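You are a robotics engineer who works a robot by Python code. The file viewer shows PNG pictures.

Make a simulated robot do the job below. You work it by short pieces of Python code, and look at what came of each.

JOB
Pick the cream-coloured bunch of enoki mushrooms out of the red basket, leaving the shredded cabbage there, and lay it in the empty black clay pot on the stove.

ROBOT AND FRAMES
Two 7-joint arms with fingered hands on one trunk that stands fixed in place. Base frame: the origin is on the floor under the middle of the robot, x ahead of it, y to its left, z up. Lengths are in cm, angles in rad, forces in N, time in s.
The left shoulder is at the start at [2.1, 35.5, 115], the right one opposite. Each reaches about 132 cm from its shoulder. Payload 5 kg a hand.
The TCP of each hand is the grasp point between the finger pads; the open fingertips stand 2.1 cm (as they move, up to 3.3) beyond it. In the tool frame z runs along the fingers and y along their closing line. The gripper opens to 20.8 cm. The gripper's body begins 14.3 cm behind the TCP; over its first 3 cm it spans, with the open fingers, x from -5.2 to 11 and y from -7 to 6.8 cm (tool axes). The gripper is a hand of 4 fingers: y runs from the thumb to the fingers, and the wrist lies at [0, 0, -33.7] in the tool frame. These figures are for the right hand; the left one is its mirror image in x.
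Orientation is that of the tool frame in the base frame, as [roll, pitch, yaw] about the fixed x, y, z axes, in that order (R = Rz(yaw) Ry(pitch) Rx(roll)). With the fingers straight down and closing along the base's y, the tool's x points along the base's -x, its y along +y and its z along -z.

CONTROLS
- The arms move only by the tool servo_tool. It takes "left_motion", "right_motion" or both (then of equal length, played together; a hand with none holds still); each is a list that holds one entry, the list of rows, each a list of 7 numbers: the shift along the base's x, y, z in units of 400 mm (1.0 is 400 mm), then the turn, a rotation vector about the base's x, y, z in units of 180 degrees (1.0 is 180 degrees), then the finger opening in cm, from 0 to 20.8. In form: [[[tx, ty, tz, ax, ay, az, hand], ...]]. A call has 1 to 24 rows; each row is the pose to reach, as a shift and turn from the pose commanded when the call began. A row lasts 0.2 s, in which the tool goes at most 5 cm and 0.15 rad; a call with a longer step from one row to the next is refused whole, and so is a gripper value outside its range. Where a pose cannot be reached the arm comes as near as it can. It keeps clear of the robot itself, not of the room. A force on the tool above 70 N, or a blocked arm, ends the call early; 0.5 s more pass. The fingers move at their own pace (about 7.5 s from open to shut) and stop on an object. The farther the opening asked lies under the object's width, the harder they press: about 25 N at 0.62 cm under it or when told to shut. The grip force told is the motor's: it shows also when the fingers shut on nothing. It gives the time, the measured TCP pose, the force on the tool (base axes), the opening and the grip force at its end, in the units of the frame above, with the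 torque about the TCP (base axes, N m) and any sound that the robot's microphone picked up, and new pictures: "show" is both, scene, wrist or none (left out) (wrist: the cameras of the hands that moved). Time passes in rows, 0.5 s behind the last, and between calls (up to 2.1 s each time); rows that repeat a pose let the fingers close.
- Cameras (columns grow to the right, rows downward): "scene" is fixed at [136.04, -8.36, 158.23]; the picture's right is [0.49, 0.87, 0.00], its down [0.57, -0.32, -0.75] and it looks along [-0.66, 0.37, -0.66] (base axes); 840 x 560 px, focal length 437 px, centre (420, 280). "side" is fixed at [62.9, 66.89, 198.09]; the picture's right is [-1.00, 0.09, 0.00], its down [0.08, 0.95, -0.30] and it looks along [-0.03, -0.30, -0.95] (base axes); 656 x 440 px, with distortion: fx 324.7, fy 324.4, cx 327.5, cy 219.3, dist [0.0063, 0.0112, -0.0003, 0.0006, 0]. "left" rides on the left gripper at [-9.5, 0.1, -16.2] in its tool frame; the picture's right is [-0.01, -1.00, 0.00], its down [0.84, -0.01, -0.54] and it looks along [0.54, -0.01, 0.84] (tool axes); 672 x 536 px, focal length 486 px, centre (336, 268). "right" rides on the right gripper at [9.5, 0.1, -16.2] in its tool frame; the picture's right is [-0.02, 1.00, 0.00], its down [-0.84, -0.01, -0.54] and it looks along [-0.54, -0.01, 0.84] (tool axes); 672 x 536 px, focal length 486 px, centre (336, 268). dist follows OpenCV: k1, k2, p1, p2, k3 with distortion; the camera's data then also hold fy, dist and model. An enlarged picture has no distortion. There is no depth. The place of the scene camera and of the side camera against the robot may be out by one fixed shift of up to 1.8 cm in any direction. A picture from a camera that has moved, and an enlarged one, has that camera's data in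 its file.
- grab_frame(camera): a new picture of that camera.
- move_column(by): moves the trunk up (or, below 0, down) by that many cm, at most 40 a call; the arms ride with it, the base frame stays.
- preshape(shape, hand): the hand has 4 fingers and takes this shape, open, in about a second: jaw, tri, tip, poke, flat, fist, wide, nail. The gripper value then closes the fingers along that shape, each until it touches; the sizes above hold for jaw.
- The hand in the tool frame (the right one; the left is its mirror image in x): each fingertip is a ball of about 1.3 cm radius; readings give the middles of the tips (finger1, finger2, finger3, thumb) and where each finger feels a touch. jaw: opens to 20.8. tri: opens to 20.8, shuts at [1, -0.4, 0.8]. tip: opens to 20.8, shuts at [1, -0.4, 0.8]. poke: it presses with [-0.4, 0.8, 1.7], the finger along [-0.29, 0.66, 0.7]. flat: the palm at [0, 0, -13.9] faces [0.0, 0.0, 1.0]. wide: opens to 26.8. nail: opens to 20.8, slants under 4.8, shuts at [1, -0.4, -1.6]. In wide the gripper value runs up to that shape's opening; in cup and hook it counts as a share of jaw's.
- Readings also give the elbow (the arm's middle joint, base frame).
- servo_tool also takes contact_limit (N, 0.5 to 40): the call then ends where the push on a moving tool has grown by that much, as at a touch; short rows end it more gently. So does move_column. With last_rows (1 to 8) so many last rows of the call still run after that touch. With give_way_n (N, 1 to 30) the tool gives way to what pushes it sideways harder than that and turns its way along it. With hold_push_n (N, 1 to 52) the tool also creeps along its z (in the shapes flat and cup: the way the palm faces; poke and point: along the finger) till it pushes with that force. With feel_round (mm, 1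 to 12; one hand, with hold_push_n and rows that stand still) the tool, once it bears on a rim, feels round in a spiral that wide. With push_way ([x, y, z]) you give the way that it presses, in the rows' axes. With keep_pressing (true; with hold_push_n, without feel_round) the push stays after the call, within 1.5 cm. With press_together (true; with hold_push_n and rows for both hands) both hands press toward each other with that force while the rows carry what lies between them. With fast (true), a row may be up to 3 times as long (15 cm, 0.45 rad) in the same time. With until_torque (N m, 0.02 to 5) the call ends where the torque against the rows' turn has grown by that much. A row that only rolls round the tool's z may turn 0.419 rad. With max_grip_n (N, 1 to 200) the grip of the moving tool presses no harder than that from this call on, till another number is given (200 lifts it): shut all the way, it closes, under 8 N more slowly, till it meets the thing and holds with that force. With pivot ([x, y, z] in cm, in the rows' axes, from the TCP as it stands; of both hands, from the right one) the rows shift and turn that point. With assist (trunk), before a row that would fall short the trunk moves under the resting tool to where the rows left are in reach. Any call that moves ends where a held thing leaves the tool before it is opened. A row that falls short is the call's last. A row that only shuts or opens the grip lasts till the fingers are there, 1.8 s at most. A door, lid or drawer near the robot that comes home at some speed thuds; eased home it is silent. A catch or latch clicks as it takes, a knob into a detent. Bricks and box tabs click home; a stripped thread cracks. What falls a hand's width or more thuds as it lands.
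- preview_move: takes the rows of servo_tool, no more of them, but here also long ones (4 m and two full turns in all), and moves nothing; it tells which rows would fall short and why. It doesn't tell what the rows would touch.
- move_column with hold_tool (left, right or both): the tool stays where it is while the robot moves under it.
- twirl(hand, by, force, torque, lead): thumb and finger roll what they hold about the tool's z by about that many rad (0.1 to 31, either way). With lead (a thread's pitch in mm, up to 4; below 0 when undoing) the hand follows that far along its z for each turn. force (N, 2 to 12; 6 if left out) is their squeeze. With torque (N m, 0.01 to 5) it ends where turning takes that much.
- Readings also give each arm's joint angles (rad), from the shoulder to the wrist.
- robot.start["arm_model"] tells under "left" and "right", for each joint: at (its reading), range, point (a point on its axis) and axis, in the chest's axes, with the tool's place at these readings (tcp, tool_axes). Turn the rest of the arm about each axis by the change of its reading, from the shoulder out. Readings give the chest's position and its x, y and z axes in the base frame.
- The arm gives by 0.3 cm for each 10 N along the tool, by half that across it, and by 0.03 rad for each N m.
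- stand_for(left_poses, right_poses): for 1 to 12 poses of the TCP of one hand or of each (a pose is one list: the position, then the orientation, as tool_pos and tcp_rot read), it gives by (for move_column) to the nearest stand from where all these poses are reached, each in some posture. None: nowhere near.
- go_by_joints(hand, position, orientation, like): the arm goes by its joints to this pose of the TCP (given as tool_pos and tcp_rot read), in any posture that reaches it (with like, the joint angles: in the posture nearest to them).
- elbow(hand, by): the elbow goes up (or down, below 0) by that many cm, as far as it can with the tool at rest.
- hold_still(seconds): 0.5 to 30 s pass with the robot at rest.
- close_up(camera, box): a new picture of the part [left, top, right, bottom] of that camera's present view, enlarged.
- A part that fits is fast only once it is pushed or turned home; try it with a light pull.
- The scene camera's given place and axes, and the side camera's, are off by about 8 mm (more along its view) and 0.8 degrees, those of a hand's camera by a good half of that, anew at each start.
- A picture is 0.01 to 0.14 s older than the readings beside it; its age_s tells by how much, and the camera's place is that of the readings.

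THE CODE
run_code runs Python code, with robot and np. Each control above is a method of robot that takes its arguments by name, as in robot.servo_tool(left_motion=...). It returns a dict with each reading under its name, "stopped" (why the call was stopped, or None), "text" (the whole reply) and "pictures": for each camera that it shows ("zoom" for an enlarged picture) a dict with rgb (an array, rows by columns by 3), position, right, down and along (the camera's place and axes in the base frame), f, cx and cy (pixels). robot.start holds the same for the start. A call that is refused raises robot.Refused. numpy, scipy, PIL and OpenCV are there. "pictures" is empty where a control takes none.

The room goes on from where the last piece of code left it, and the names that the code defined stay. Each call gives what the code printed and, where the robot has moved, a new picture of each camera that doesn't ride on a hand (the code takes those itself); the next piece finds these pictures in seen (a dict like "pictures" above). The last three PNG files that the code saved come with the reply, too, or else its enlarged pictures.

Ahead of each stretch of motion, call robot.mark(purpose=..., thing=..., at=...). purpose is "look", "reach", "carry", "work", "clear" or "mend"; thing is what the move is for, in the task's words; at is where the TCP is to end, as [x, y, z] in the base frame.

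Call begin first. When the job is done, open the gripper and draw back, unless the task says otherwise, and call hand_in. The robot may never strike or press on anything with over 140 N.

Request:
begin()

```text
The code runs in /workdir/runs/start0.
time: 0.0
left_tool_pos: [36.99, 43.55, 129.63]
left_tcp_rot: [-3.141, -0.001, -2.674]
left_force: [-0.4, -0.3, 1.2]
left_torque: [0.02, -0.02, -0.03]
left_grip_width: 20.77
left_grip_force: 0.0
left_shape: jaw
left_fingertips: [[-2.96, 11.67, 0.81], [2.96, 11.7, 0.86], [2.91, -11.68, 0.86], [-2.87, -11.75, 0.8]]
left_joint angles: [0.12, 2.318, 0.586, 1.977, -0.585, 1.765, -0.4]
left_elbow: [0.69, 71.41, 151.35]
right_tool_pos: [46.76, 0.05, 129.83]
right_tcp_rot: [3.14, 0.0, -2.676]
right_force: [-0.6, 0.0, 0.3]
right_torque: [-0.03, 0.0, 0.0]
right_grip_width: 20.78
right_grip_force: 0.1
right_shape: jaw
right_fingertips: [[2.92, 11.62, 0.89], [-2.84, 11.6, 0.85], [-2.9, -11.52, 0.84], [2.93, -11.67, 0.74]]
right_joint angles: [2.436, 0.248, -1.618, 1.56, -0.73, 1.735, 2.47]
right_elbow: [34.55, -44.62, 153.48]
trunk travel left (down, up): [-52.8, 9.3]
chest position: [0.04, -0.03, 115.0]
chest axes: [[1.0, 0.0, -0.0026], [0.0, 1.0, 0.0], [0.0026, 0.0, 1.0]]
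at 0 s; pictures: scene, side
```

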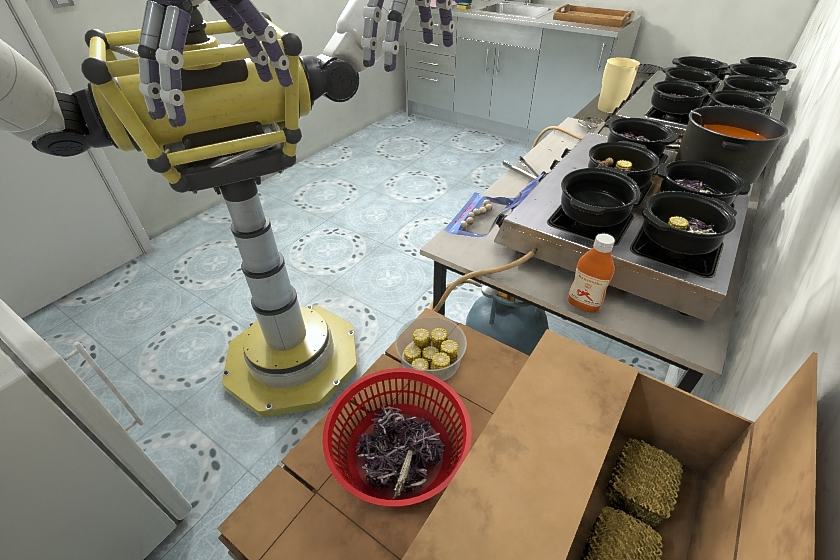

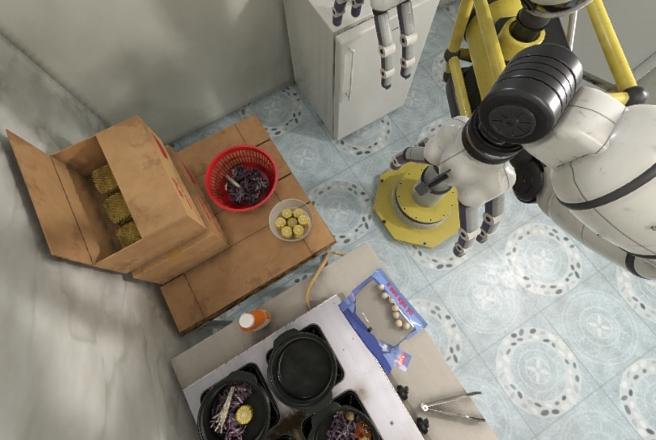

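```python
from PIL import Image
import pickle
S=robot.start
print(S.keys()); print(S['pictures'].keys())
print({k:v for k,v in S['pictures']['scene'].items() if k!='rgb'})
print({k:v for k,v in S['pictures']['side'].items() if k!='rgb'})
print(S['arm_model'])
def sv(p,n): Image.fromarray(np.asarray(p['rgb']).astype('uint8')).save(n)
z1=robot.close_up(camera='scene',box=[310,360,490,520])['pictures']['zoom']; sv(z1,'z1.png')
z2=robot.close_up(camera='side',box=[190,130,300,225])['pictures']['zoom']; sv(z2,'z2.png')
for z in (z1,z2): print({k:v for k,v in z.items() if k!='rgb'}, z['rgb'].shape)
```

```text
dict_keys(['stopped', 'text', 'time', 'left_tool_pos', 'left_tcp_rot', 'left_force', 'left_torque', 'left_grip_width', 'left_grip_force', 'left_shape', 'left_fingertips', 'left_joint angles', 'left_elbow', 'right_tool_pos', 'right_tcp_rot', 'right_force', 'right_torque', 'right_grip_width', 'right_grip_force', 'right_shape', 'right_fingertips', 'right_joint angles', 'right_elbow', 'trunk travel left (down, up)', 'chest position', 'chest axes', 'pictures', 'arm_model'])
dict_keys(['scene', 'right', 'left', 'side'])
{'position': array([136.04,  -8.36, 158.23]), 'right': array([0.4913, 0.871 , 0.    ]), 'down': array([ 0.5732, -0.3233, -0.7529]), 'along': array([-0.6558,  0.3699, -0.6581]), 'f': 436.6, 'cx': 420.0, 'cy': 280.0, 'age_s': 0.12}
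{'position': array([ 62.9 ,  66.89, 198.09]), 'right': array([-0.9963,  0.0854,  0.    ]), 'down': array([ 0.0815,  0.9511, -0.298 ]), 'along': array([-0.0254, -0.2969, -0.9546]), 'f': 324.7, 'cx': 327.5, 'cy': 219.3, 'fy': 324.4, 'dist': array([ 0.0063,  0.0112, -0.0003,  0.0006,  0.    ]), 'model': 'radial', 'age_s': 0.092}
{'left': {'at': [0.11956, 2.31832, 0.58661, 1.97763, -0.58521, 1.764, -0.39985], 'range': [[-1.15192, 2.96706], [-0.40143, 2.56563], [-2.56563, 2.56563], [0.03491, 2.51327], [-2.86234, 2.86234], [-2.00713, 2.00713], [-3.00197, 3.00197]], 'point': [[2.0, 26.86, 0.0], [2.0, 35.53, 0.0], [0.76, 46.75, 10.32], [0.76, 71.51, 36.26], [12.88, 63.89, 42.23], [36.77, 43.55, 48.45], [36.78, 43.55, 42.95]], 'axis': [[0.0, -1.0, 0.0], [0.9929, 0.0, 0.1193], [0.0811, -0.7334, -0.6749], [0.6225, 0.5661, -0.5404], [-0.747, 0.6358, -0.1943], [0.6479, 0.7617, 0.0017], [-0.0028, 0.0002, 1.0]], 'slides': [False, False, False, False, False, False, False], 'tcp': [36.87, 43.54, 14.73], 'tool_axes': [[-0.8933, -0.4494, -0.0024], [-0.4494, 0.8933, -0.0015], [0.0028, -0.0002, -1.0]]}, 'right': {'at': [2.43735, 0.24853, -1.61862, 1.56015, -0.72972, 1.73503, 2.46947], 'range': [[-1.15192, 2.96706], [-0.40143, 2.56563], [-2.56563, 2.56563], [0.03491, 2.51327], [-2.86234, 2.86234], [-2.00713, 2.00713], [-3.00197, 3.00197]], 'point': [[2.0, -26.86, 0.0], [2.0, -35.53, 0.0], [11.6, -39.29, 11.29], [34.71, -44.47, 38.22], [40.08, -30.89, 43.43], [46.55, -0.01, 48.68], [46.57, -0.01, 43.18]], 'axis': [[0.0, -1.0, 0.0], [0.7621, 0.0, -0.6475], [0.6276, -0.246, 0.7386], [-0.7536, 0.0464, 0.6557], [0.2022, 0.9655, 0.1641], [-0.9787, 0.2054, -0.0026], [0.0026, 0.0001, -1.0]], 'slides': [False, False, False, False, False, False, False], 'tcp': [46.64, 0.0, 14.97], 'tool_axes': [[-0.8938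, -0.4486, -0.0024], [-0.4486, 0.8938, -0.0011], [0.0026, 0.0001, -1.0]]}}
{'position': array([136.04,  -8.36, 158.23]), 'right': array([0.4913, 0.871 , 0.    ]), 'down': array([ 0.5732, -0.3233, -0.7529]), 'along': array([-0.6558,  0.3699, -0.6581]), 'f': 1528.1, 'cx': 490.0, 'cy': -280.0, 'age_s': 0.126} (560, 840, 3)
{'position': array([ 62.9 ,  66.89, 198.09]), 'right': array([-0.9963,  0.0854,  0.    ]), 'down': array([ 0.0815,  0.9511, -0.298 ]), 'along': array([-0.0254, -0.2969, -0.9546]), 'f': 1516.7, 'cx': 713.2, 'cy': 417.0, 'age_s': 0.098} (444, 656, 3)
at 2 s; pictures: z1.png, z2.png
```

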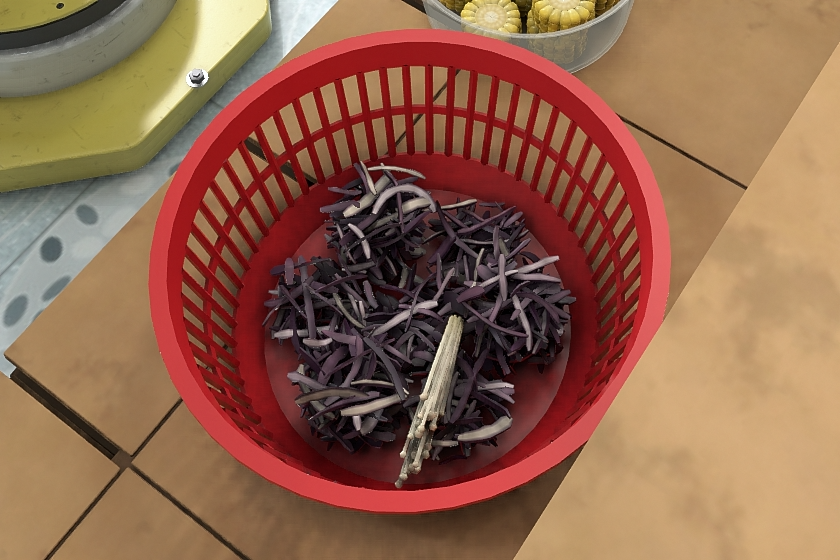

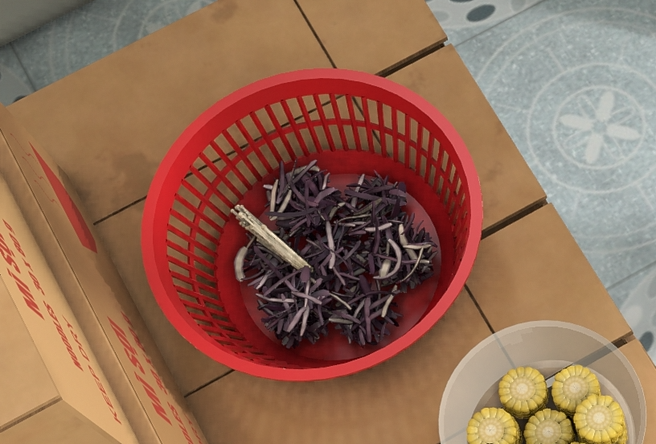

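```python
z3=robot.close_up(camera='scene',box=[345,425,465,505])['pictures']['zoom']; sv(z3,'z3.png')
z4=robot.close_up(camera='side',box=[205,160,275,207])['pictures']['zoom']; sv(z4,'z4.png')
im=np.concatenate([S['pictures']['left']['rgb'],S['pictures']['right']['rgb']],1); Image.fromarray(im.astype('uint8')).save('h.png')
for z in (z3,z4,S['pictures']['left'],S['pictures']['right']): print({k:v for k,v in z.items() if k!='rgb'}, z['rgb'].shape)
```

```text
{'position': array([136.04,  -8.36, 158.23]), 'right': array([0.4913, 0.871 , 0.    ]), 'down': array([ 0.5732, -0.3233, -0.7529]), 'along': array([-0.6558,  0.3699, -0.6581]), 'f': 3056.2, 'cx': 525.0, 'cy': -1015.0, 'age_s': 0.126} (560, 840, 3)
{'position': array([ 62.9 ,  66.89, 198.09]), 'right': array([-0.9963,  0.0854,  0.    ]), 'down': array([ 0.0815,  0.9511, -0.298 ]), 'along': array([-0.0254, -0.2969, -0.9546]), 'f': 3044.5, 'cx': 1148.1, 'cy': 557.7, 'age_s': 0.098} (444, 656, 3)
{'position': array([ 45.54,  47.93, 145.83]), 'right': array([ 4.622e-01, -8.868e-01,  6.000e-04]), 'down': array([-0.7472, -0.3892,  0.5388]), 'along': array([-0.4776, -0.2495, -0.8424]), 'f': 486.4, 'cx': 336.0, 'cy': 268.0, 'age_s': 0.035} (536, 672, 3)
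{'position': array([ 38.25,  -3.89, 146.  ]), 'right': array([-0.4356,  0.9002, -0.    ]), 'down': array([0.7592, 0.3673, 0.5371]), 'along': array([ 0.4835,  0.234 , -0.8435]), 'f': 486.4, 'cx': 336.0, 'cy': 268.0, 'age_s': 0.036} (536, 672, 3)
at 2 s; pictures: z3.png, z4.png, h.png
```

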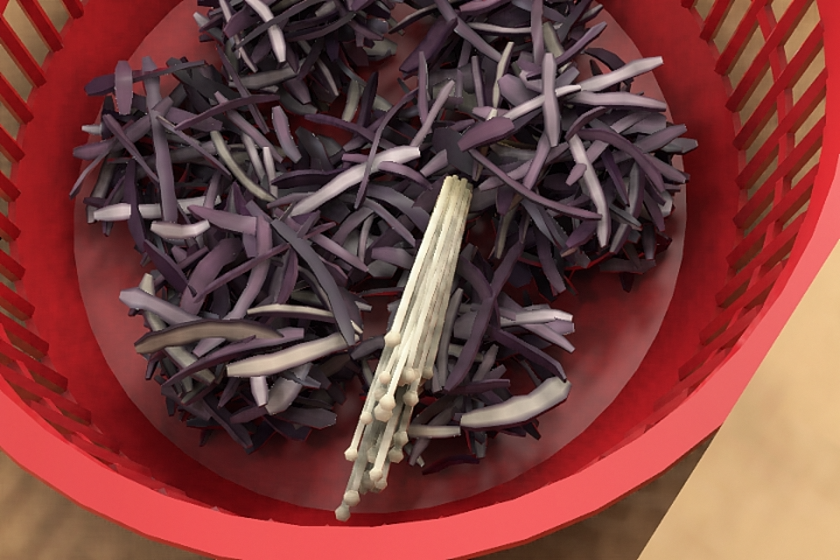

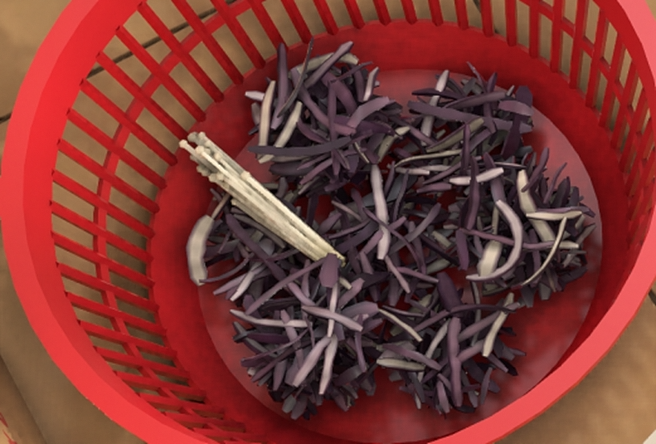

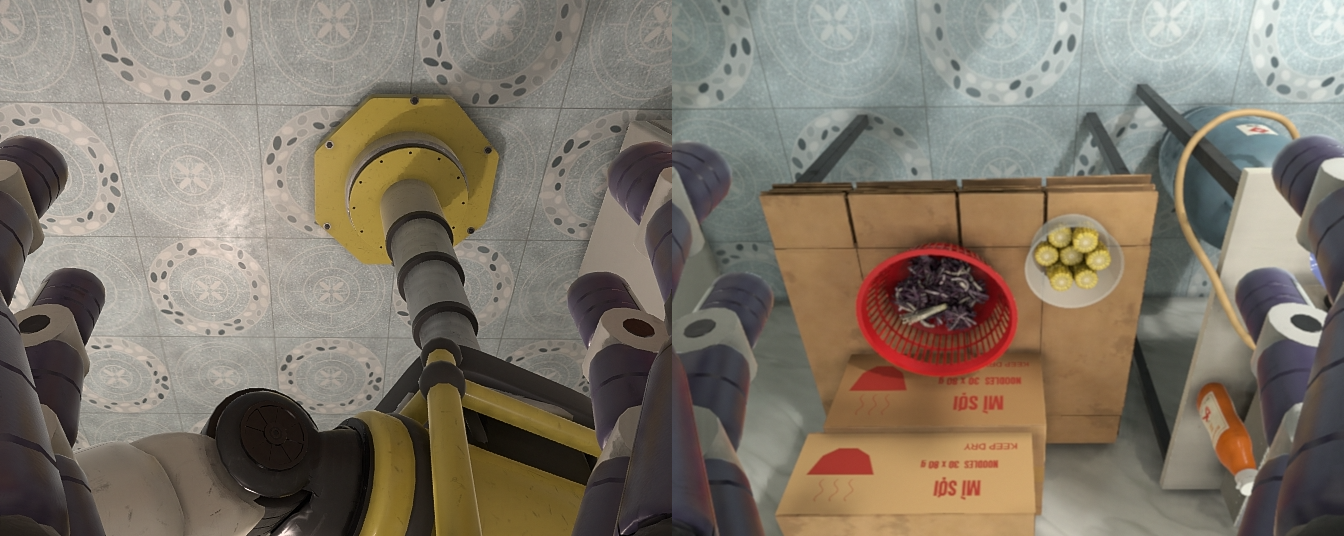

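```python
z5=robot.close_up(camera='scene',box=[520,130,700,250])['pictures']['zoom']; sv(z5,'z5.png')
z6=robot.close_up(camera='side',box=[220,310,385,420])['pictures']['zoom']; sv(z6,'z6.png')
z7=robot.close_up(camera='side',box=[0,90,350,345])['pictures']['zoom']; sv(z7,'z7.png')
for z in (z5,z6,z7): print({k:v for k,v in z.items() if k!='rgb'}, z['rgb'].shape)
```

```text
{'position': array([136.04,  -8.36, 158.23]), 'right': array([0.4913, 0.871 , 0.    ]), 'down': array([ 0.5732, -0.3233, -0.7529]), 'along': array([-0.6558,  0.3699, -0.6581]), 'f': 2037.4, 'cx': -466.7, 'cy': 700.0, 'age_s': 0.126} (560, 840, 3)
{'position': array([ 62.9 ,  66.89, 198.09]), 'right': array([-0.9963,  0.0854,  0.    ]), 'down': array([ 0.0815,  0.9511, -0.298 ]), 'along': array([-0.0254, -0.2969, -0.9546]), 'f': 1292.5, 'cx': 427.4, 'cy': -357.3, 'age_s': 0.098} (444, 656, 3)
{'position': array([ 62.9 ,  66.89, 198.09]), 'right': array([-0.9963,  0.0854,  0.    ]), 'down': array([ 0.0815,  0.9511, -0.298 ]), 'along': array([-0.0254, -0.2969, -0.9546]), 'f': 565.3, 'cx': 571.8, 'cy': 224.8, 'age_s': 0.098} (444, 656, 3)
at 2 s; pictures: z5.png, z6.png, z7.png
```

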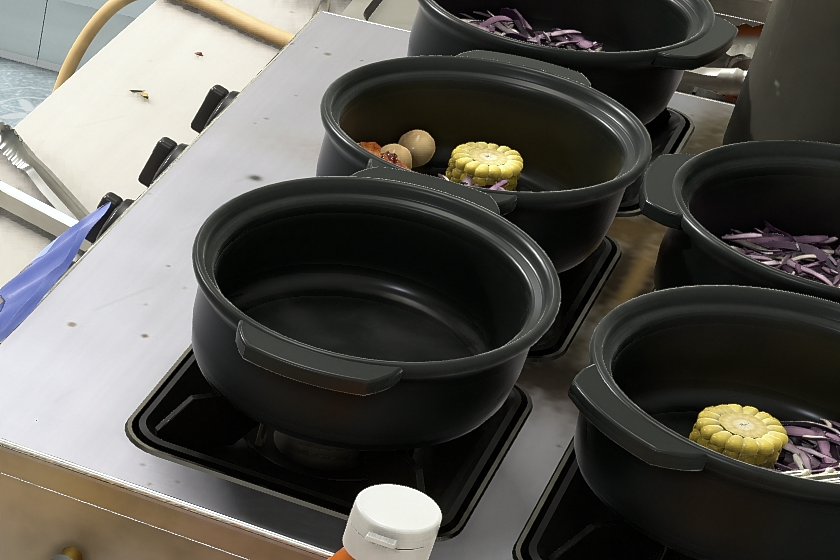

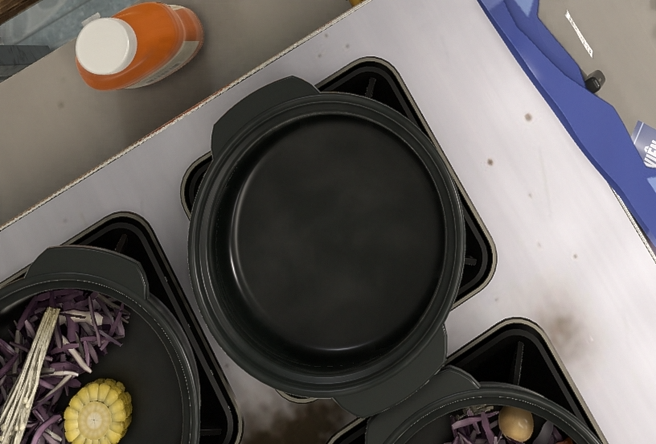

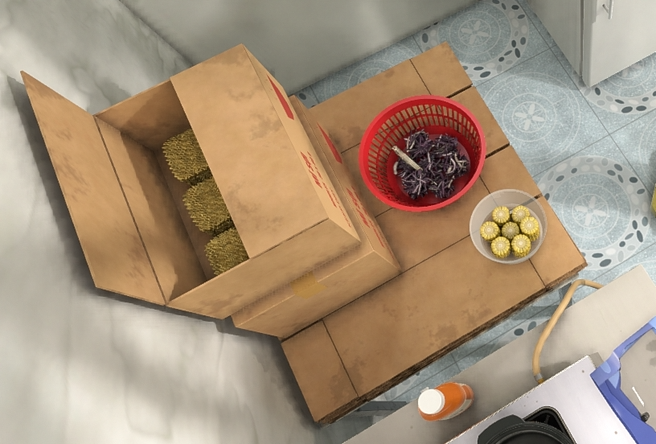

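```python
z8=robot.close_up(camera='right',box=[175,235,355,379])['pictures']['zoom']; sv(z8,'z8.png')
z9=robot.close_up(camera='right',box=[205,255,317,345])['pictures']['zoom']; sv(z9,'z9.png')
def ray(p,u,v):
    d=np.array(p['along'])+np.array(p['right'])*(u-p['cx'])/p['f']+np.array(p['down'])*(v-p['cy'])/p.get('fy',p['f'])
    return np.array(p['position'],float),d/np.linalg.norm(d)
def tri(*obs):
    A=np.zeros((3,3));b=np.zeros(3);R=[]
    for p,u,v in obs:
        o,d=ray(p,u,v);M=np.eye(3)-np.outer(d,d);A+=M;b+=M@o;R.append((o,M))
    X=np.linalg.solve(A,b)
    return X.round(2),[round(float(np.linalg.norm(M@(X-o))),2) for o,M in R]
def onz(p,u,v,z):
    o,d=ray(p,u,v);return o+d*(z-o[2])/d[2]
def proj(p,X):
    r=np.array(X,float)-p['position'];a=r@p['along']
    return np.array([p['cx']+p['f']*(r@p['right'])/a,p['cy']+p.get('fy',p['f'])*(r@p['down'])/a])
print('root',tri((z3,457,182),(z4,337,259)))
print('tip',tri((z3,343,513),(z4,183,144)))
print('bottle cap',tri((z5,397,508),(z6,105,45)))
for z in (z8,z9): print({k:v for k,v in z.items() if k!='rgb'}, z['rgb'].shape)
```

```text
root (array([95.2 , 11.29, 71.79]), [0.97, 0.97])
tip (array([102.06,   4.4 ,  71.13]), [0.58, 0.58])
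bottle cap (array([ 86.71,  65.48, 101.23]), [1.03, 1.03])
{'position': array([ 38.25,  -3.88, 146.  ]), 'right': array([-0.4356,  0.9002, -0.    ]), 'down': array([0.7592, 0.3674, 0.5371]), 'along': array([ 0.4835,  0.234 , -0.8435]), 'f': 1810.4, 'cx': 600.3, 'cy': 122.8, 'age_s': 0.042} (536, 672, 3)
{'position': array([ 38.25,  -3.88, 146.  ]), 'right': array([-0.4356,  0.9002, -0.    ]), 'down': array([0.7592, 0.3674, 0.5371]), 'along': array([ 0.4835,  0.234 , -0.8435]), 'f': 2896.6, 'cx': 782.7, 'cy': 77.4, 'age_s': 0.042} (536, 672, 3)
at 2 s; pictures: z8.png, z9.png
```

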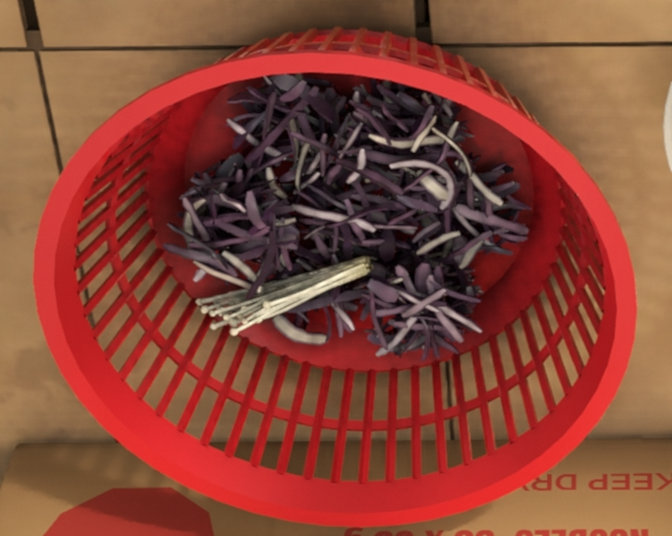

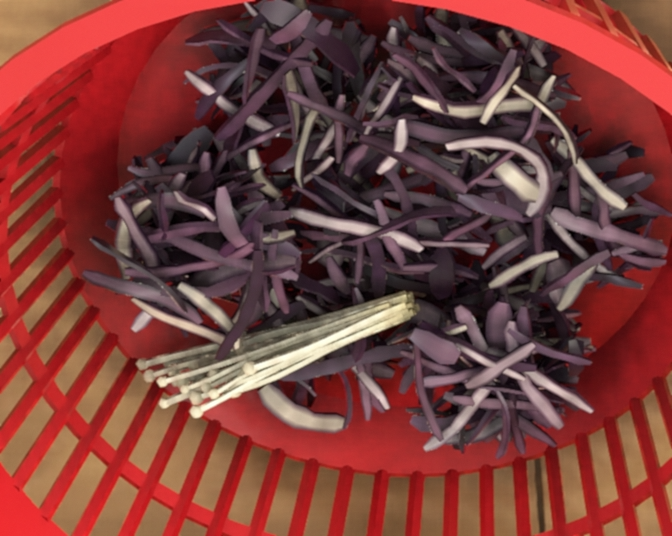

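```python
print('root',tri((z3,457,182),(z4,337,259),(z9,410,304)), tri((z3,457,182),(z9,410,304)),tri((z4,337,259),(z9,410,304)))
print('tip',tri((z3,343,513),(z4,183,144),(z9,142,364)),tri((z3,343,513),(z9,142,364)),tri((z4,183,144),(z9,142,364)))
print('small cap',tri((z3,392,339),(z9,249,368)))
from scipy.optimize import least_squares
def fitcirc(obs,x0):
    def f(x):
        r=[]
        for p,pts in obs:
            for u,v in pts:
                X=onz(p,u,v,x[2]); r.append(np.hypot(X[0]-x[0],X[1]-x[1])-x[3])
        return r
    s=least_squares(f,x0);return s.x.round(2),np.round(s.fun,2)
o1=(z1,[(150,275),(420,29),(669,270),(400,513),(230,97),(600,100),(215,440)])
o2=(z2,[(142,235),(320,69),(483,210),(300,380),(190,128),(430,110),(190,333),(430,320)])
o8=(z8,[(34,270),(330,53),(636,295),(340,527),(120,120),(550,145),(130,440),(550,455)])
print('basket',fitcirc([o1,o2,o8],[92,10,80,14]))
print('basket',fitcirc([o1,o8],[92,10,80,14]))
o5=(z5,[(193,255),(350,176),(560,295),(450,374),(240,195),(520,225),(530,345),(215,305)])
o6=(z6,[(189,245),(330,91),(466,235),(320,398),(420,130),(230,350),(215,160)])
print('pot',fitcirc([o5,o6],[80,80,95,10]))
sc=S['pictures']['scene'];sd=S['pictures']['side'];rc=S['pictures']['right']
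print('box top near-left corner',tri((sc,546,330),(z7,328,218),(rc,1035-672,513)))
print('box top near-right corner',tri((z7,243,44),(rc,778-672,514)))
print('box top bottom',tri((z7,360,243),(rc,1035-672,432)))
print('lower box bottom',tri((z7,400,271),(rc,1041-672,353)))
print('corn',tri((sc,429,352),(z7,510,230),(rc,1071-672,256)))
print('table corner',tri((sc,218,531),(z7,447,42),(rc,762-672,195)))
print('table cross',tri((z1,122,458),(z8,30,40)))
```

```text
root (array([95.01, 10.77, 70.72]), [1.49, 0.7, 0.89]) (array([95.2 , 11.19, 70.09]), [1.13, 1.13]) (array([94.86,  9.95, 70.36]), [0.08, 0.08])
tip (array([101.88,   3.81,  69.91]), [1.18, 0.44, 0.92]) (array([101.85,   4.04,  69.45]), [1.01, 1.01]) (array([102.25,   2.99,  68.96]), [0.14, 0.14])
small cap (array([98.97,  7.11, 71.31]), [1.05, 1.05])
basket (array([92.69,  9.11, 77.86, 14.46]), array([-1.19,  0.75,  1.84,  0.44, -0.3 ,  1.68, -0.58,  0.24,  0.67,
        0.24, -0.22,  0.36,  0.09, -0.56, -0.63,  0.48,  0.41, -0.66,
       -0.72,  0.32, -0.43, -0.58, -1.65]))
basket (array([92.77,  9.47, 77.39, 14.55]), array([-0.85,  0.87,  1.45,  0.24,  0.08,  1.48, -0.49,  0.83,  0.27,
       -1.04, -0.53,  0.46, -0.79, -0.19, -1.81]))
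pot (array([ 71.45,  79.59, 102.97,   9.83]), array([-1.15,  0.8 ,  0.64,  1.52, -0.88,  1.6 ,  0.82,  0.02, -1.19,
        0.6 ,  0.28, -1.3 ,  0.65, -1.85, -0.55]))
box top near-left corner (array([103.11,  32.94, 103.08]), [1.59, 0.5, 1.37])
box top near-right corner (array([121.13,  -4.76, 102.45]), [0.68, 0.68])
box top bottom (array([103.1 ,  32.65,  86.43]), [0.45, 0.45])
lower box bottom (array([100.82,  34.12,  66.46]), [0.31, 0.31])
corn (array([74.38, 27.52, 70.64]), [1.48, 0.34, 1.27])
table corner (array([ 88.95, -27.54,  66.72]), [0.95, 0.88, 0.11])
table cross (array([91.59, -8.96, 67.06]), [0.96, 0.96])
at 2 s; pictures: none, as the robot has not moved
```

```python
from scipy.spatial.transform import Rotation as Rot
from PIL import ImageDraw
def Rm(rpy): return Rot.from_euler('xyz',rpy).as_matrix()
def tips(r,h): return np.array(r[h+'_tool_pos'])+np.array(r[h+'_fingertips'])@Rm(r[h+'_tcp_rot']).T
def draw(p,pts,n,rad=None,col='lime',scale=1):
    im=Image.fromarray(np.asarray(p['rgb']).astype('uint8'))
    if scale!=1: im=im.resize((int(im.width*scale),int(im.height*scale)),Image.LANCZOS)
    d=ImageDraw.Draw(im)
    for i,X in enumerate(pts):
        u,v=proj(p,X)*scale; a=(np.array(X)-p['position'])@p['along']
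        if a<=0: continue
        r=3 if rad is None else rad*p['f']/a*scale
        d.ellipse([u-r,v-r,u+r,v+r],outline=col); d.text((u+2,v+2),str(i),fill=col)
    im.save(n)
TL=tips(S,'left');TR=tips(S,'right');print(TL,TR)
za=robot.close_up(camera='scene',box=[120,0,320,133])['pictures']['zoom']; draw(za,TR,'za.png',1.3)
zb=robot.close_up(camera='scene',box=[340,0,480,93])['pictures']['zoom']; draw(zb,TL,'zb.png',1.3)
zc=robot.close_up(camera='side',box=[350,125,560,265])['pictures']['zoom']; draw(zc,TL,'zc.png',1.3)
zd=robot.close_up(camera='side',box=[310,0,450,94])['pictures']['zoom']
for z,T in((za,TR),(zb,TL),(zc,TL),(zd,TR)): print([proj(z,X).round(0).tolist() for X in T])
```

```text
[[ 34.37162821  55.30068223 128.81012428]
 [ 29.07355413  52.65904137 128.76602654]
 [ 39.65646733  31.81129191 128.77983277]
 [ 44.84760546  34.35413297 128.83409422]] [[ 38.93336029   9.1234289  128.95850776]
 [ 44.08924847  11.691467   128.99847585]
 [ 54.52263642  -8.9405905  128.9716537 ]
 [ 49.38062127 -11.69215877 129.07141468]]
[[594.0, 371.0], [676.0, 392.0], [234.0, 556.0], [145.0, 523.0]]
[[611.0, 324.0], [494.0, 305.0], [148.0, 442.0], [270.0, 467.0]]
[[328.0, 404.0], [395.0, 361.0], [196.0, 105.0], [133.0, 140.0]]
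[[427.0, 367.0], [341.0, 412.0], [114.0, 130.0], [197.0, 86.0]]
at 2 s; pictures: za.png, zb.png, zc.png
```

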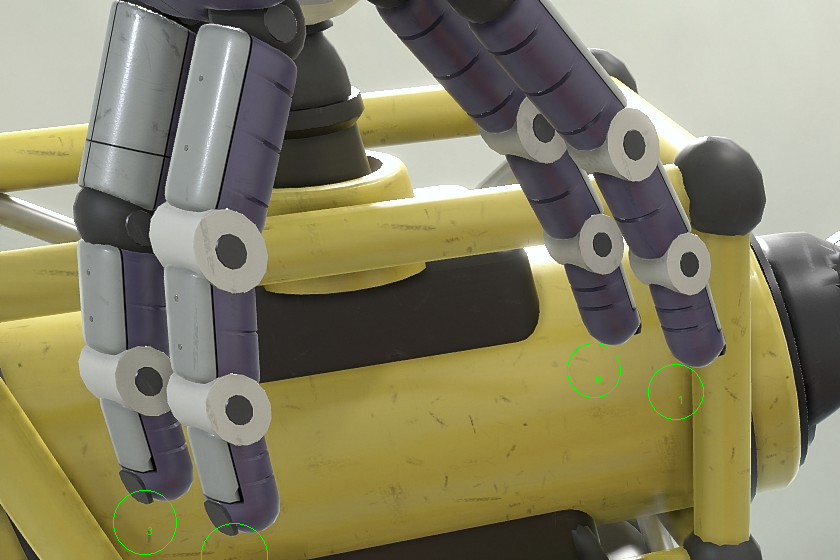

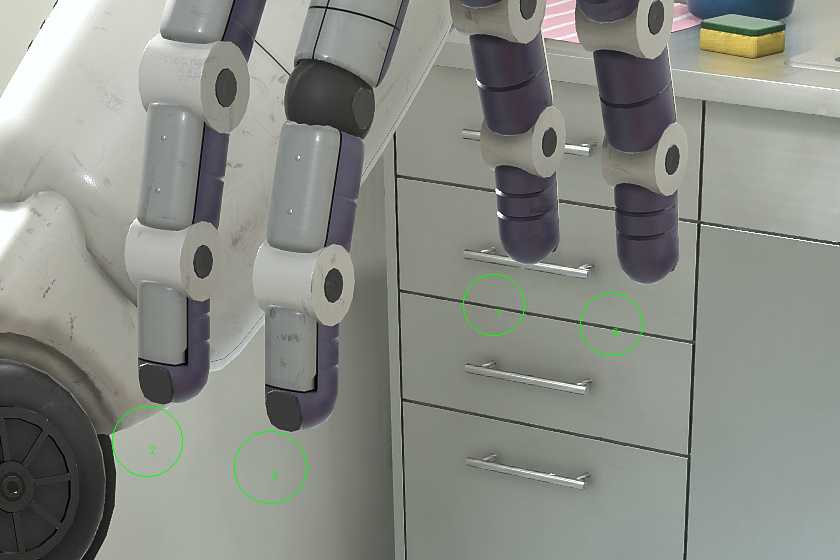

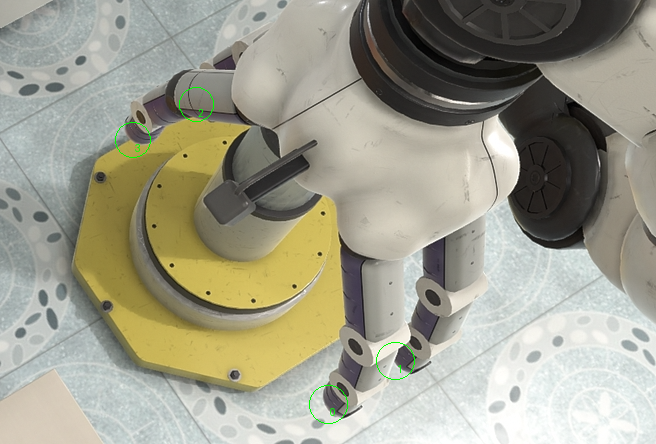

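```python
draw(zd,TR,'zd.png',1.3)
ze=robot.close_up(camera='scene',box=[200,295,389,421])['pictures']['zoom']; sv(ze,'ze.png')
lc=S['pictures']['left']
draw(lc,TL,'a.png',1.3);draw(rc,TR,'b.png',1.3)
zf=robot.close_up(camera='left',box=[290,85,520,269])['pictures']['zoom']
Image.fromarray(np.concatenate([np.array(Image.open('a.png')),np.array(Image.open('b.png')),zf['rgb'].astype('uint8')],1)).save('h.png')
draw(zd,TR,'zd.png',1.3);sv(ze,'ze.png')
```

```text
at 2 s; pictures: b.png, zd.png, ze.png
```

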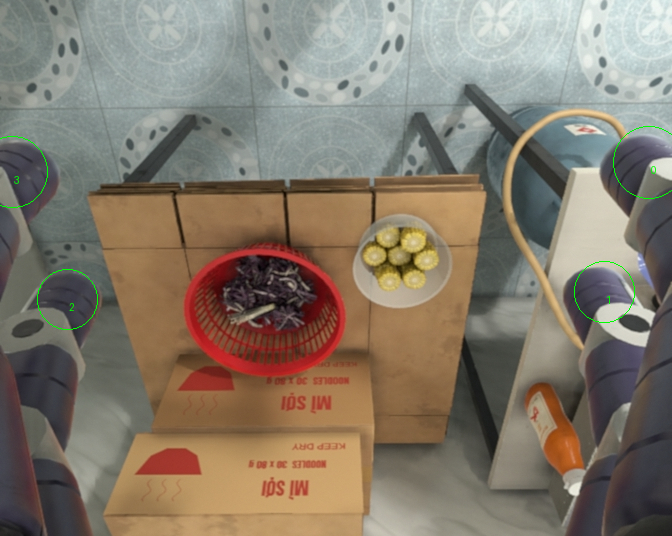

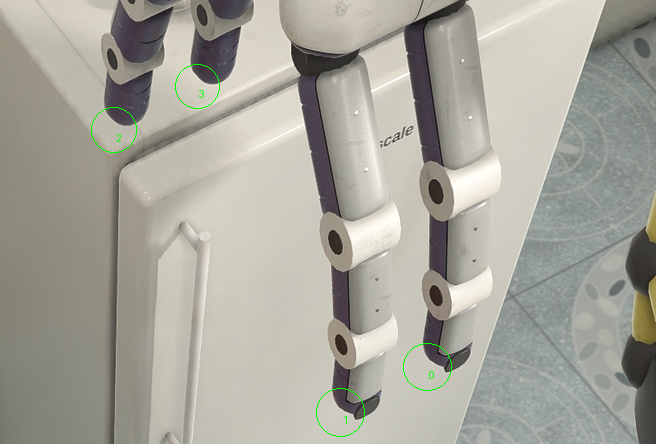

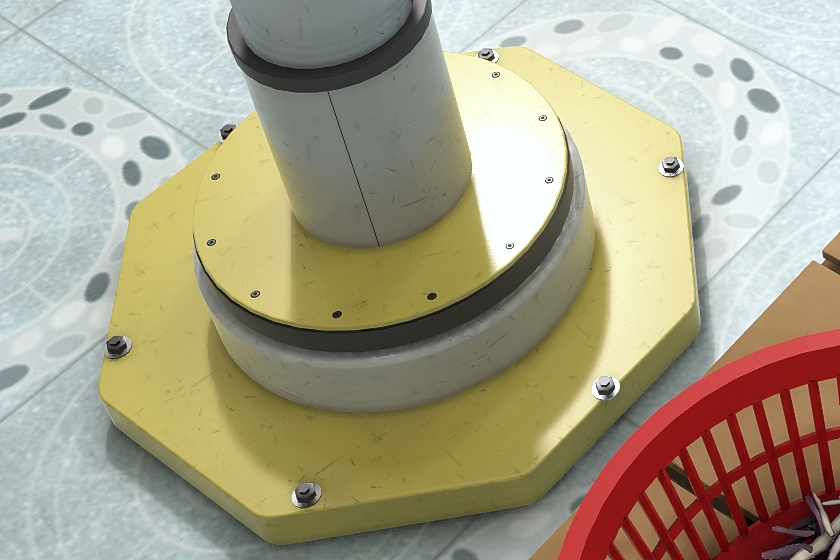

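```python
sv(zf,'zf.png')
for n,zs in {'scene':[sc,z1,z3,z5,za,zb,ze],'side':[sd,z2,z4,z6,z7,zc,zd],'right':[rc,z8,z9],'left':[lc,zf]}.items():
    for z in zs: z['cam']=n
CAMS=['scene','side','right','left']
def cor(p,D=None):
    D=DD if D is None else D
    d=D[CAMS.index(p['cam'])]
    B=np.array([p['right'],p['down'],p['along']]).T
    B2=B@Rot.from_rotvec(d[3:]).as_matrix()
    q=dict(p);q['position']=np.array(p['position'])+B@d[:3];q['right'],q['down'],q['along']=B2.T
    return q
known=[(za,TR[0],611,319),(za,TR[1],695,339),(za,TR[2],246,501),(za,TR[3],160,470),
(zb,TL[0],648,252),(zb,TL[1],529,234),(zb,TL[2],174,369),(zb,TL[3],302,395),
(zd,TR[0],446,346),(zd,TR[1],356,391),(zd,TR[2],127,104),(zd,TR[3],213,63),
(zc,TL[0],342,400),(zc,TL[1],411,355),(zc,TL[3],143,128),
(rc,TR[3],22,174),(rc,TR[2],70,301),(rc,TR[1],595,297),(rc,TR[0],638,170)]
ties=[[(z3,457,182),(z4,337,259),(z9,410,304)],[(z3,343,513),(z4,183,144),(z9,142,364)],[(z3,392,339),(z9,249,368)],
[(z5,397,508),(z6,105,45)],[(sc,546,330),(z7,328,218),(rc,363,513)],[(z7,243,44),(rc,106,514)],[(z7,360,243),(rc,360,432)],
[(z1,122,458),(z8,30,40)],[(ze,604,382),(zc,100,176)],[(ze,671,162),(zc,107,305)],[(ze,487,52),(zc,234,375)],[(sc,218,531),(z7,447,42),(rc,90,195)]]
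print([tri(*t) for t in ties[8:11]])
print([proj(zf,tri(*t)[0]).round() for t in ties[8:11]])
def solve():
    def f(x):
        D=x.reshape(4,6);r=[]
        for p,X,u,v in known:
            q=cor(p,D);o,d=ray(q,u,v);e=(X-o)-d*((X-o)@d);r+=list(e/0.15)
        for t in ties:
            Rs=[ray(cor(p,D),u,v) for p,u,v in t];A=np.zeros((3,3));b=np.zeros(3)
            for o,d in Rs: M=np.eye(3)-np.outer(d,d);A+=M;b+=M@o
            X=np.linalg.solve(A,b)
            for o,d in Rs: r+=list(((X-o)-d*((X-o)@d))/0.15)
        for i in range(4):
            r+=list(D[i,:3]/(1.3 if i<2 else .45))+list(D[i,3:]/(0.014 if i<2 else .008))
        return np.array(r)
    s=least_squares(f,np.zeros(24));print('cost',s.cost,np.abs(s.fun).max());return s.x.reshape(4,6)
DD=solve();print(DD.round(3))
def ctri(*obs): return tri(*[(cor(p),u,v) for p,u,v in obs])
for t in ties: print(ctri(*t))
print('basket',fitcirc([(cor(p),q) for p,q in (o1,o2,o8)],[92,10,80,14]))
print('pot',fitcirc([(cor(p),q) for p,q in (o5,o6)],[80,80,95,10]))
```

```text
[(array([35.1 ,  4.85, 35.74]), [10.15, 10.15]), (array([30.61, 21.9 , 40.5 ]), [0.52, 0.52]), (array([ 1.89, 23.27, 24.81]), [9.01, 9.01])]
[array([570.,  79.]), array([358.,  42.]), array([153., 280.])]
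cost 6342.063300170088 41.04339159670493
[[-8.4630e+00  3.1670e+00  8.4350e+00  4.1000e-02  3.9000e-02  5.4000e-02]
 [ 6.0500e+00  6.0890e+00  1.0311e+01  9.4000e-02 -5.6000e-02 -2.7000e-02]
 [ 9.5200e-01 -1.8700e-01  3.5100e-01 -3.0000e-03 -3.7000e-02 -5.7000e-02]
 [ 0.0000e+00  0.0000e+00  0.0000e+00  0.0000e+00  0.0000e+00  0.0000e+00]]
(array([92.1 ,  7.59, 76.57]), [1.07, 1.19, 0.18])
(array([98.38,  1.27, 76.8 ]), [1.77, 1.94, 0.29])
(array([94.8 ,  3.45, 78.61]), [0.51, 0.51])
(array([82.95, 61.05, 97.76]), [1.04, 1.04])
(array([ 99.22,  29.97, 102.5 ]), [2.19, 1.15, 1.48])
(array([118.27,  -3.49, 105.9 ]), [0.1, 0.1])
(array([99.86, 30.15, 88.82]), [0.21, 0.21])
(array([ 88.18, -10.59,  76.29]), [0.3, 0.3])
(array([41.45,  3.19, 53.49]), [8.82, 8.82])
(array([36.79, 18.1 , 55.47]), [0.91, 0.91])
(array([13.55, 19.42, 44.56]), [6.18, 6.18])
(array([ 86.95, -26.  ,  77.59]), [0.77, 1.51, 1.35])
basket (array([90.36,  6.39, 82.55, 13.47]), array([ 0.44,  0.38, -1.85, -0.66,  1.14, -1.08, -0.01,  0.98,  0.06,
       -0.45,  1.55,  0.73, -1.3 ,  0.77,  0.4 ,  0.11,  0.02,  0.15,
        0.03, -0.54,  0.09, -0.05, -0.9 ]))
pot (array([ 68.99,  74.18, 100.7 ,   9.35]), array([-2.09,  1.53,  1.57,  2.75, -0.94,  2.3 ,  2.06, -0.48, -2.73,
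        0.84,  1.1 , -2.31,  1.42, -3.62, -1.4 ]))
at 2 s; pictures: zf.png
```

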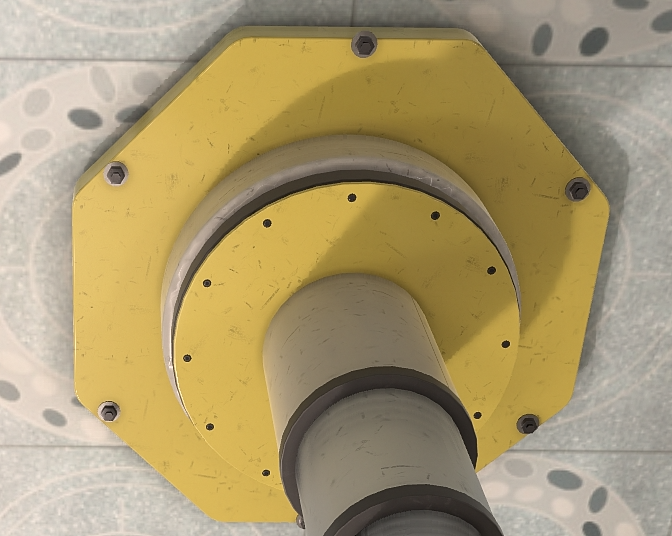

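```python
B={'ze':(ze,[(604,382),(671,162),(487,52),(305,490),(116,342)]),'zc':(zc,[(100,176),(107,305),(234,375)]),'zf':(zf,[(364,45),(578,190),(116,174),(109,413),(529,425)])}
for k,(p,pts) in B.items(): print(k,[onz(p,u,v,7).round(1).tolist() for u,v in pts])
ties[8:11]=[[(ze,305,490),(zc,100,176),(zf,578,190)],[(ze,604,382),(zc,107,305),(zf,364,45)],[(ze,671,162),(zc,234,375),(zf,116,174)]]
print([tri(*t) for t in ties[8:11]])
```

```text
ze [[23.8, 14.8, 7.0], [1.2, 30.9, 7.0], [-24.0, 19.5, 7.0], [21.6, -12.7, 7.0], [-3.4, -24.1, 7.0]]
zc [[21.0, -15.5, 7.0], [23.3, 11.8, 7.0], [1.1, 27.8, 7.0]]
zf [[25.9, 13.0, 7.0], [23.8, -13.8, 7.0], [3.8, 28.2, 7.0], [-20.5, 16.6, 7.0], [-0.4, -25.4, 7.0]]
[(array([ 23.26, -13.  ,  10.14]), [0.68, 1.8, 1.15]), (array([25.57, 13.71, 10.59]), [0.89, 1.65, 0.83]), (array([ 4.13, 29.16, 11.32]), [1.02, 1.65, 0.98])]
at 2 s; pictures: none, as the robot has not moved
```

```python
DD=solve();print(DD.round(3))
for t in ties: print(ctri(*t))
print('basket',fitcirc([(cor(p),q) for p,q in (o1,o2,o8)],[92,10,80,14]))
print('pot',fitcirc([(cor(p),q) for p,q in (o5,o6)],[80,80,95,10]))
```

```text
cost 17.987702603532703 1.5928165915500851
[[ 7.900e-02  1.331e+00  9.550e-01 -8.000e-03 -1.300e-02 -1.000e-03]
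 [ 1.930e-01  6.030e-01  1.325e+00 -1.000e-03 -8.000e-03 -5.000e-03]
 [ 3.000e-02 -2.460e-01 -5.740e-01 -7.000e-03  3.000e-03 -3.000e-03]
 [-4.000e-02  1.890e-01 -1.680e-01 -6.000e-03 -0.000e+00  5.000e-03]]
(array([95.9 , 10.57, 69.46]), [0.1, 0.13, 0.03])
(array([102.86,   3.62,  68.79]), [0.24, 0.33, 0.14])
(array([99.79,  6.56, 70.75]), [0.02, 0.02])
(array([86.72, 65.26, 98.48]), [0.12, 0.12])
(array([103.59,  32.96, 102.19]), [0.08, 0.1, 0.05])
(array([121.94,  -4.13, 102.23]), [0.08, 0.08])
(array([103.79,  33.2 ,  86.23]), [0.04, 0.04])
(array([92.56, -9.61, 66.23]), [0.12, 0.12])
(array([ 22.49, -15.54,   5.36]), [0.03, 0.07, 0.08])
(array([24.71, 11.81,  5.53]), [0.01, 0.03, 0.04])
(array([ 2.41, 27.52,  5.65]), [0.02, 0.08, 0.1])
(array([ 90.16, -28.13,  65.23]), [0.16, 0.24, 0.23])
basket (array([93.76,  8.95, 76.57, 14.59]), array([ 0.01,  0.1 ,  0.21,  0.29,  0.35,  0.09,  0.19,  0.02, -0.03,
        0.27,  0.23, -0.22, -0.35, -0.39, -0.22,  0.13,  0.06,  0.1 ,
        0.36, -0.26, -0.24, -0.26, -0.44]))
pot (array([71.13, 79.37, 99.82,  9.87]), array([-0.32,  0.73, -0.22,  1.04, -0.21,  0.81,  0.1 ,  0.5 , -0.39,
       -0.04, -0.33, -0.42, -0.23, -0.7 , -0.33]))
at 2 s; pictures: none, as the robot has not moved
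```

```python
import cv2
root=np.array([95.9,10.57,69.46])
def ortho(p,O,ex,ey,half=8,res=30):
    q=cor(p);s=np.arange(-half*res,half*res)/res
    X=O+s[None,:,None]*ex+(-s)[:,None,None]*ey
    r=X-q['position'];a=r@q['along']
    u=q['cx']+q['f']*(r@q['right'])/a;v=q['cy']+q['f']*(r@q['down'])/a
    im=cv2.remap(np.asarray(p['rgb']).astype('uint8'),u.astype('f4'),v.astype('f4'),cv2.INTER_CUBIC)
    for k in range(-half+1,half):
        for j in range(-half+1,half):
            cv2.circle(im,((k+half)*res,(j+half)*res),3 if k==0 and j==0 else 1,(0,255,0),-1)
    return im
ea=np.array([.72,-.694,0]);eb=np.array([.694,.72,0])
O=root+ea*4.5
Image.fromarray(np.concatenate([ortho(p,O,ea,eb) for p in (z3,z4,z9)],1)).save('o.png')
def circ(c,r,n=36): return [np.array([c[0]+r*np.cos(t),c[1]+r*np.sin(t),c[2]]) for t in np.linspace(0,2*np.pi,n,endpoint=False)]
def drawl(p,lines,n):
    q=cor(p);im=Image.fromarray((255*(np.asarray(p['rgb'])/255.)**.6).astype('uint8'));d=ImageDraw.Draw(im)
    for L in lines:
        for X in L:
            u,v=proj(q,X);d.ellipse([u-1.5,v-1.5,u+1.5,v+1.5],fill='lime')
    im.save(n)
print('handle',ctri((z5,238,322),(z6,318,89)),ctri((z5,401,370),(z6,212,155)))
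L=[circ([71.13,79.37,99.8],9.87),circ([71.13,79.37,93],7)]
drawl(z5,L,'a.png');drawl(z6,L,'b.png')
```

```text
handle (array([71.34, 69.45, 99.37]), [0.09, 0.09]) (array([79.02, 73.27, 99.42]), [0.13, 0.13])
at 2 s; pictures: o.png, a.png, b.png
```

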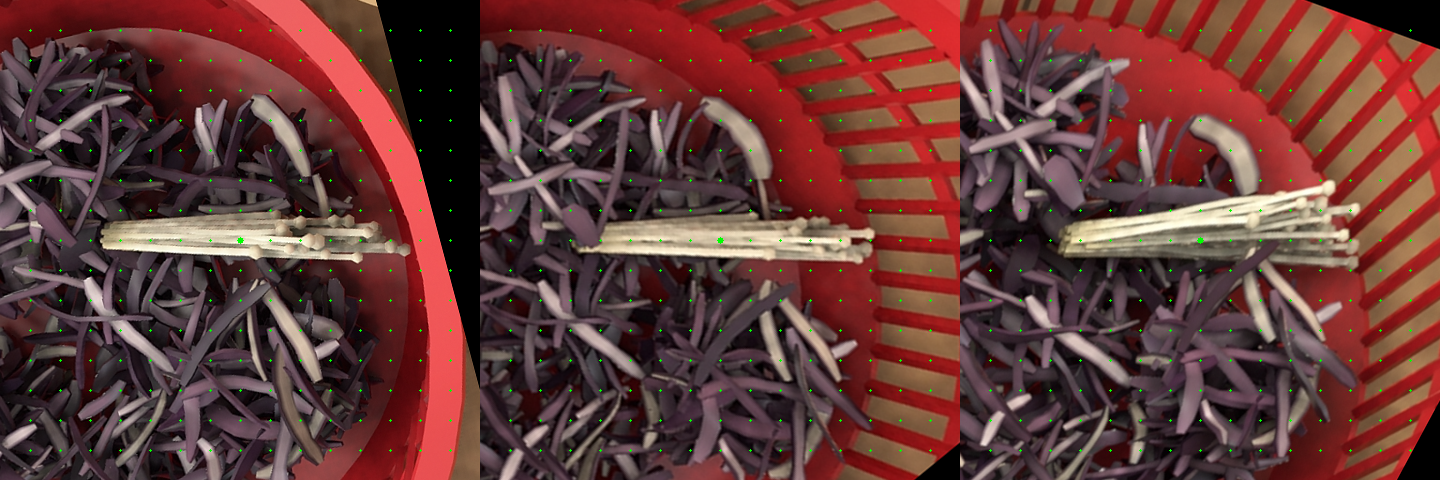

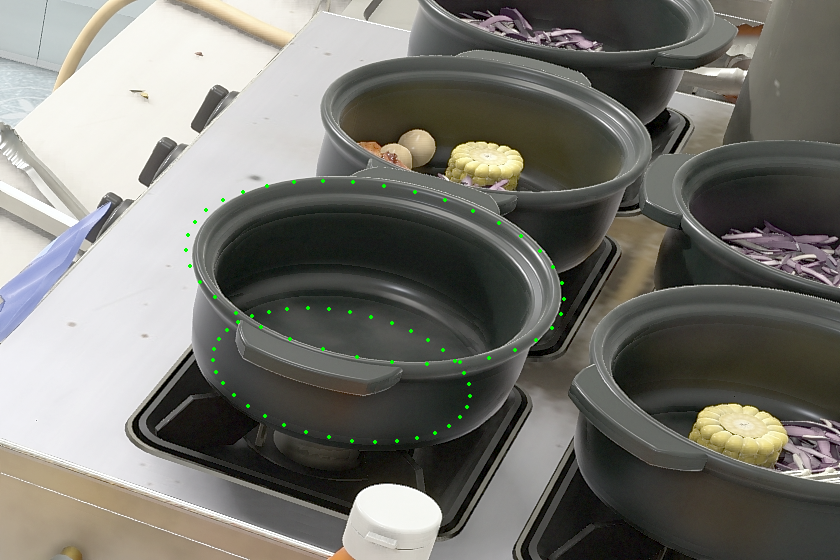

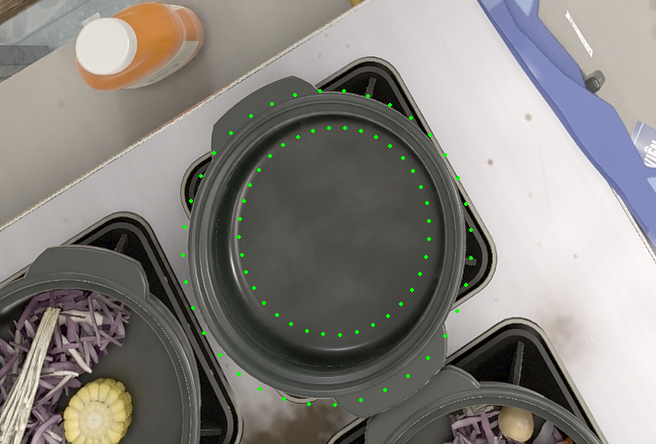

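```python
from scipy.spatial.transform import Slerp
ez=np.array([0,0,1.])
def Rg(tilt,e=ea):
    t=np.radians(tilt);e=e/np.linalg.norm(e)
    z=e*np.sin(t)-ez*np.cos(t);x=-(e*np.cos(t)+ez*np.sin(t));return np.array([x,np.cross(z,x),z]).T
cur_p=np.array(S['left_tool_pos']);cur_R=Rm(S['left_tcp_rot'])
def row(p,R,g,p0=None,R0=None):
    p0=cur_p if p0 is None else p0;R0=cur_R if R0 is None else R0
    return [float(v) for v in list((np.array(p)-p0)/40)+list(Rot.from_matrix(R@R0.T).as_rotvec()/np.pi)+[g]]
G=np.array([98.2,8.5,70.8])
for tilt in (10,15,20):
    R=Rg(tilt)
    rows=[row(G-R[:,2]*14,R,4),row(G,R,4)]
    print(tilt,robot.preview_move(left_motion=[rows])['text'])
    print(robot.stand_for(left_poses=[list(G)+list(Rot.from_matrix(R).as_euler('xyz'))])['text'])
```

```text
10 left hand would fall short: row 1, 2 (row 1: joint 1, 2 at its end (1 is at the shoulder); short by 27.4 cm and 0.419 rad; another posture of the arm reaches the last pose; with assist the robot looks for a place from which the rows are in reach)
left fingertips at the last pose, as now bent (base frame): [[108.5, 14.8, 70.6], [104.4, 18.8, 69.6], [88.1, 2.0, 69.5], [92.2, -2.0, 70.5]]
by: -30.0
15 left hand would fall short: row 1, 2 (row 1: joint 1, 2 at its end (1 is at the shoulder); short by 22.7 cm and 0.349 rad; another posture of the arm reaches the last pose; with assist the robot looks for a place from which the rows are in reach)
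left fingertips at the last pose, as now bent (base frame): [[108.5, 14.8, 70.8], [104.4, 18.7, 69.3], [88.2, 1.9, 69.3], [92.2, -2.0, 70.8]]
by: -10.0
20 left hand would fall short: row 1, 2 (row 1: joint 1, 2 at its end (1 is at the shoulder); short by 18.5 cm and 0.297 rad; another posture of the arm reaches the last pose; with assist the robot looks for a place from which the rows are in reach)
left fingertips at the last pose, as now bent (base frame): [[108.5, 14.8, 71.1], [104.5, 18.6, 69.1], [88.3, 1.8, 69.1], [92.2, -2.0, 71.1]]
by: -10.0
at 2 s; pictures: scene, side
```

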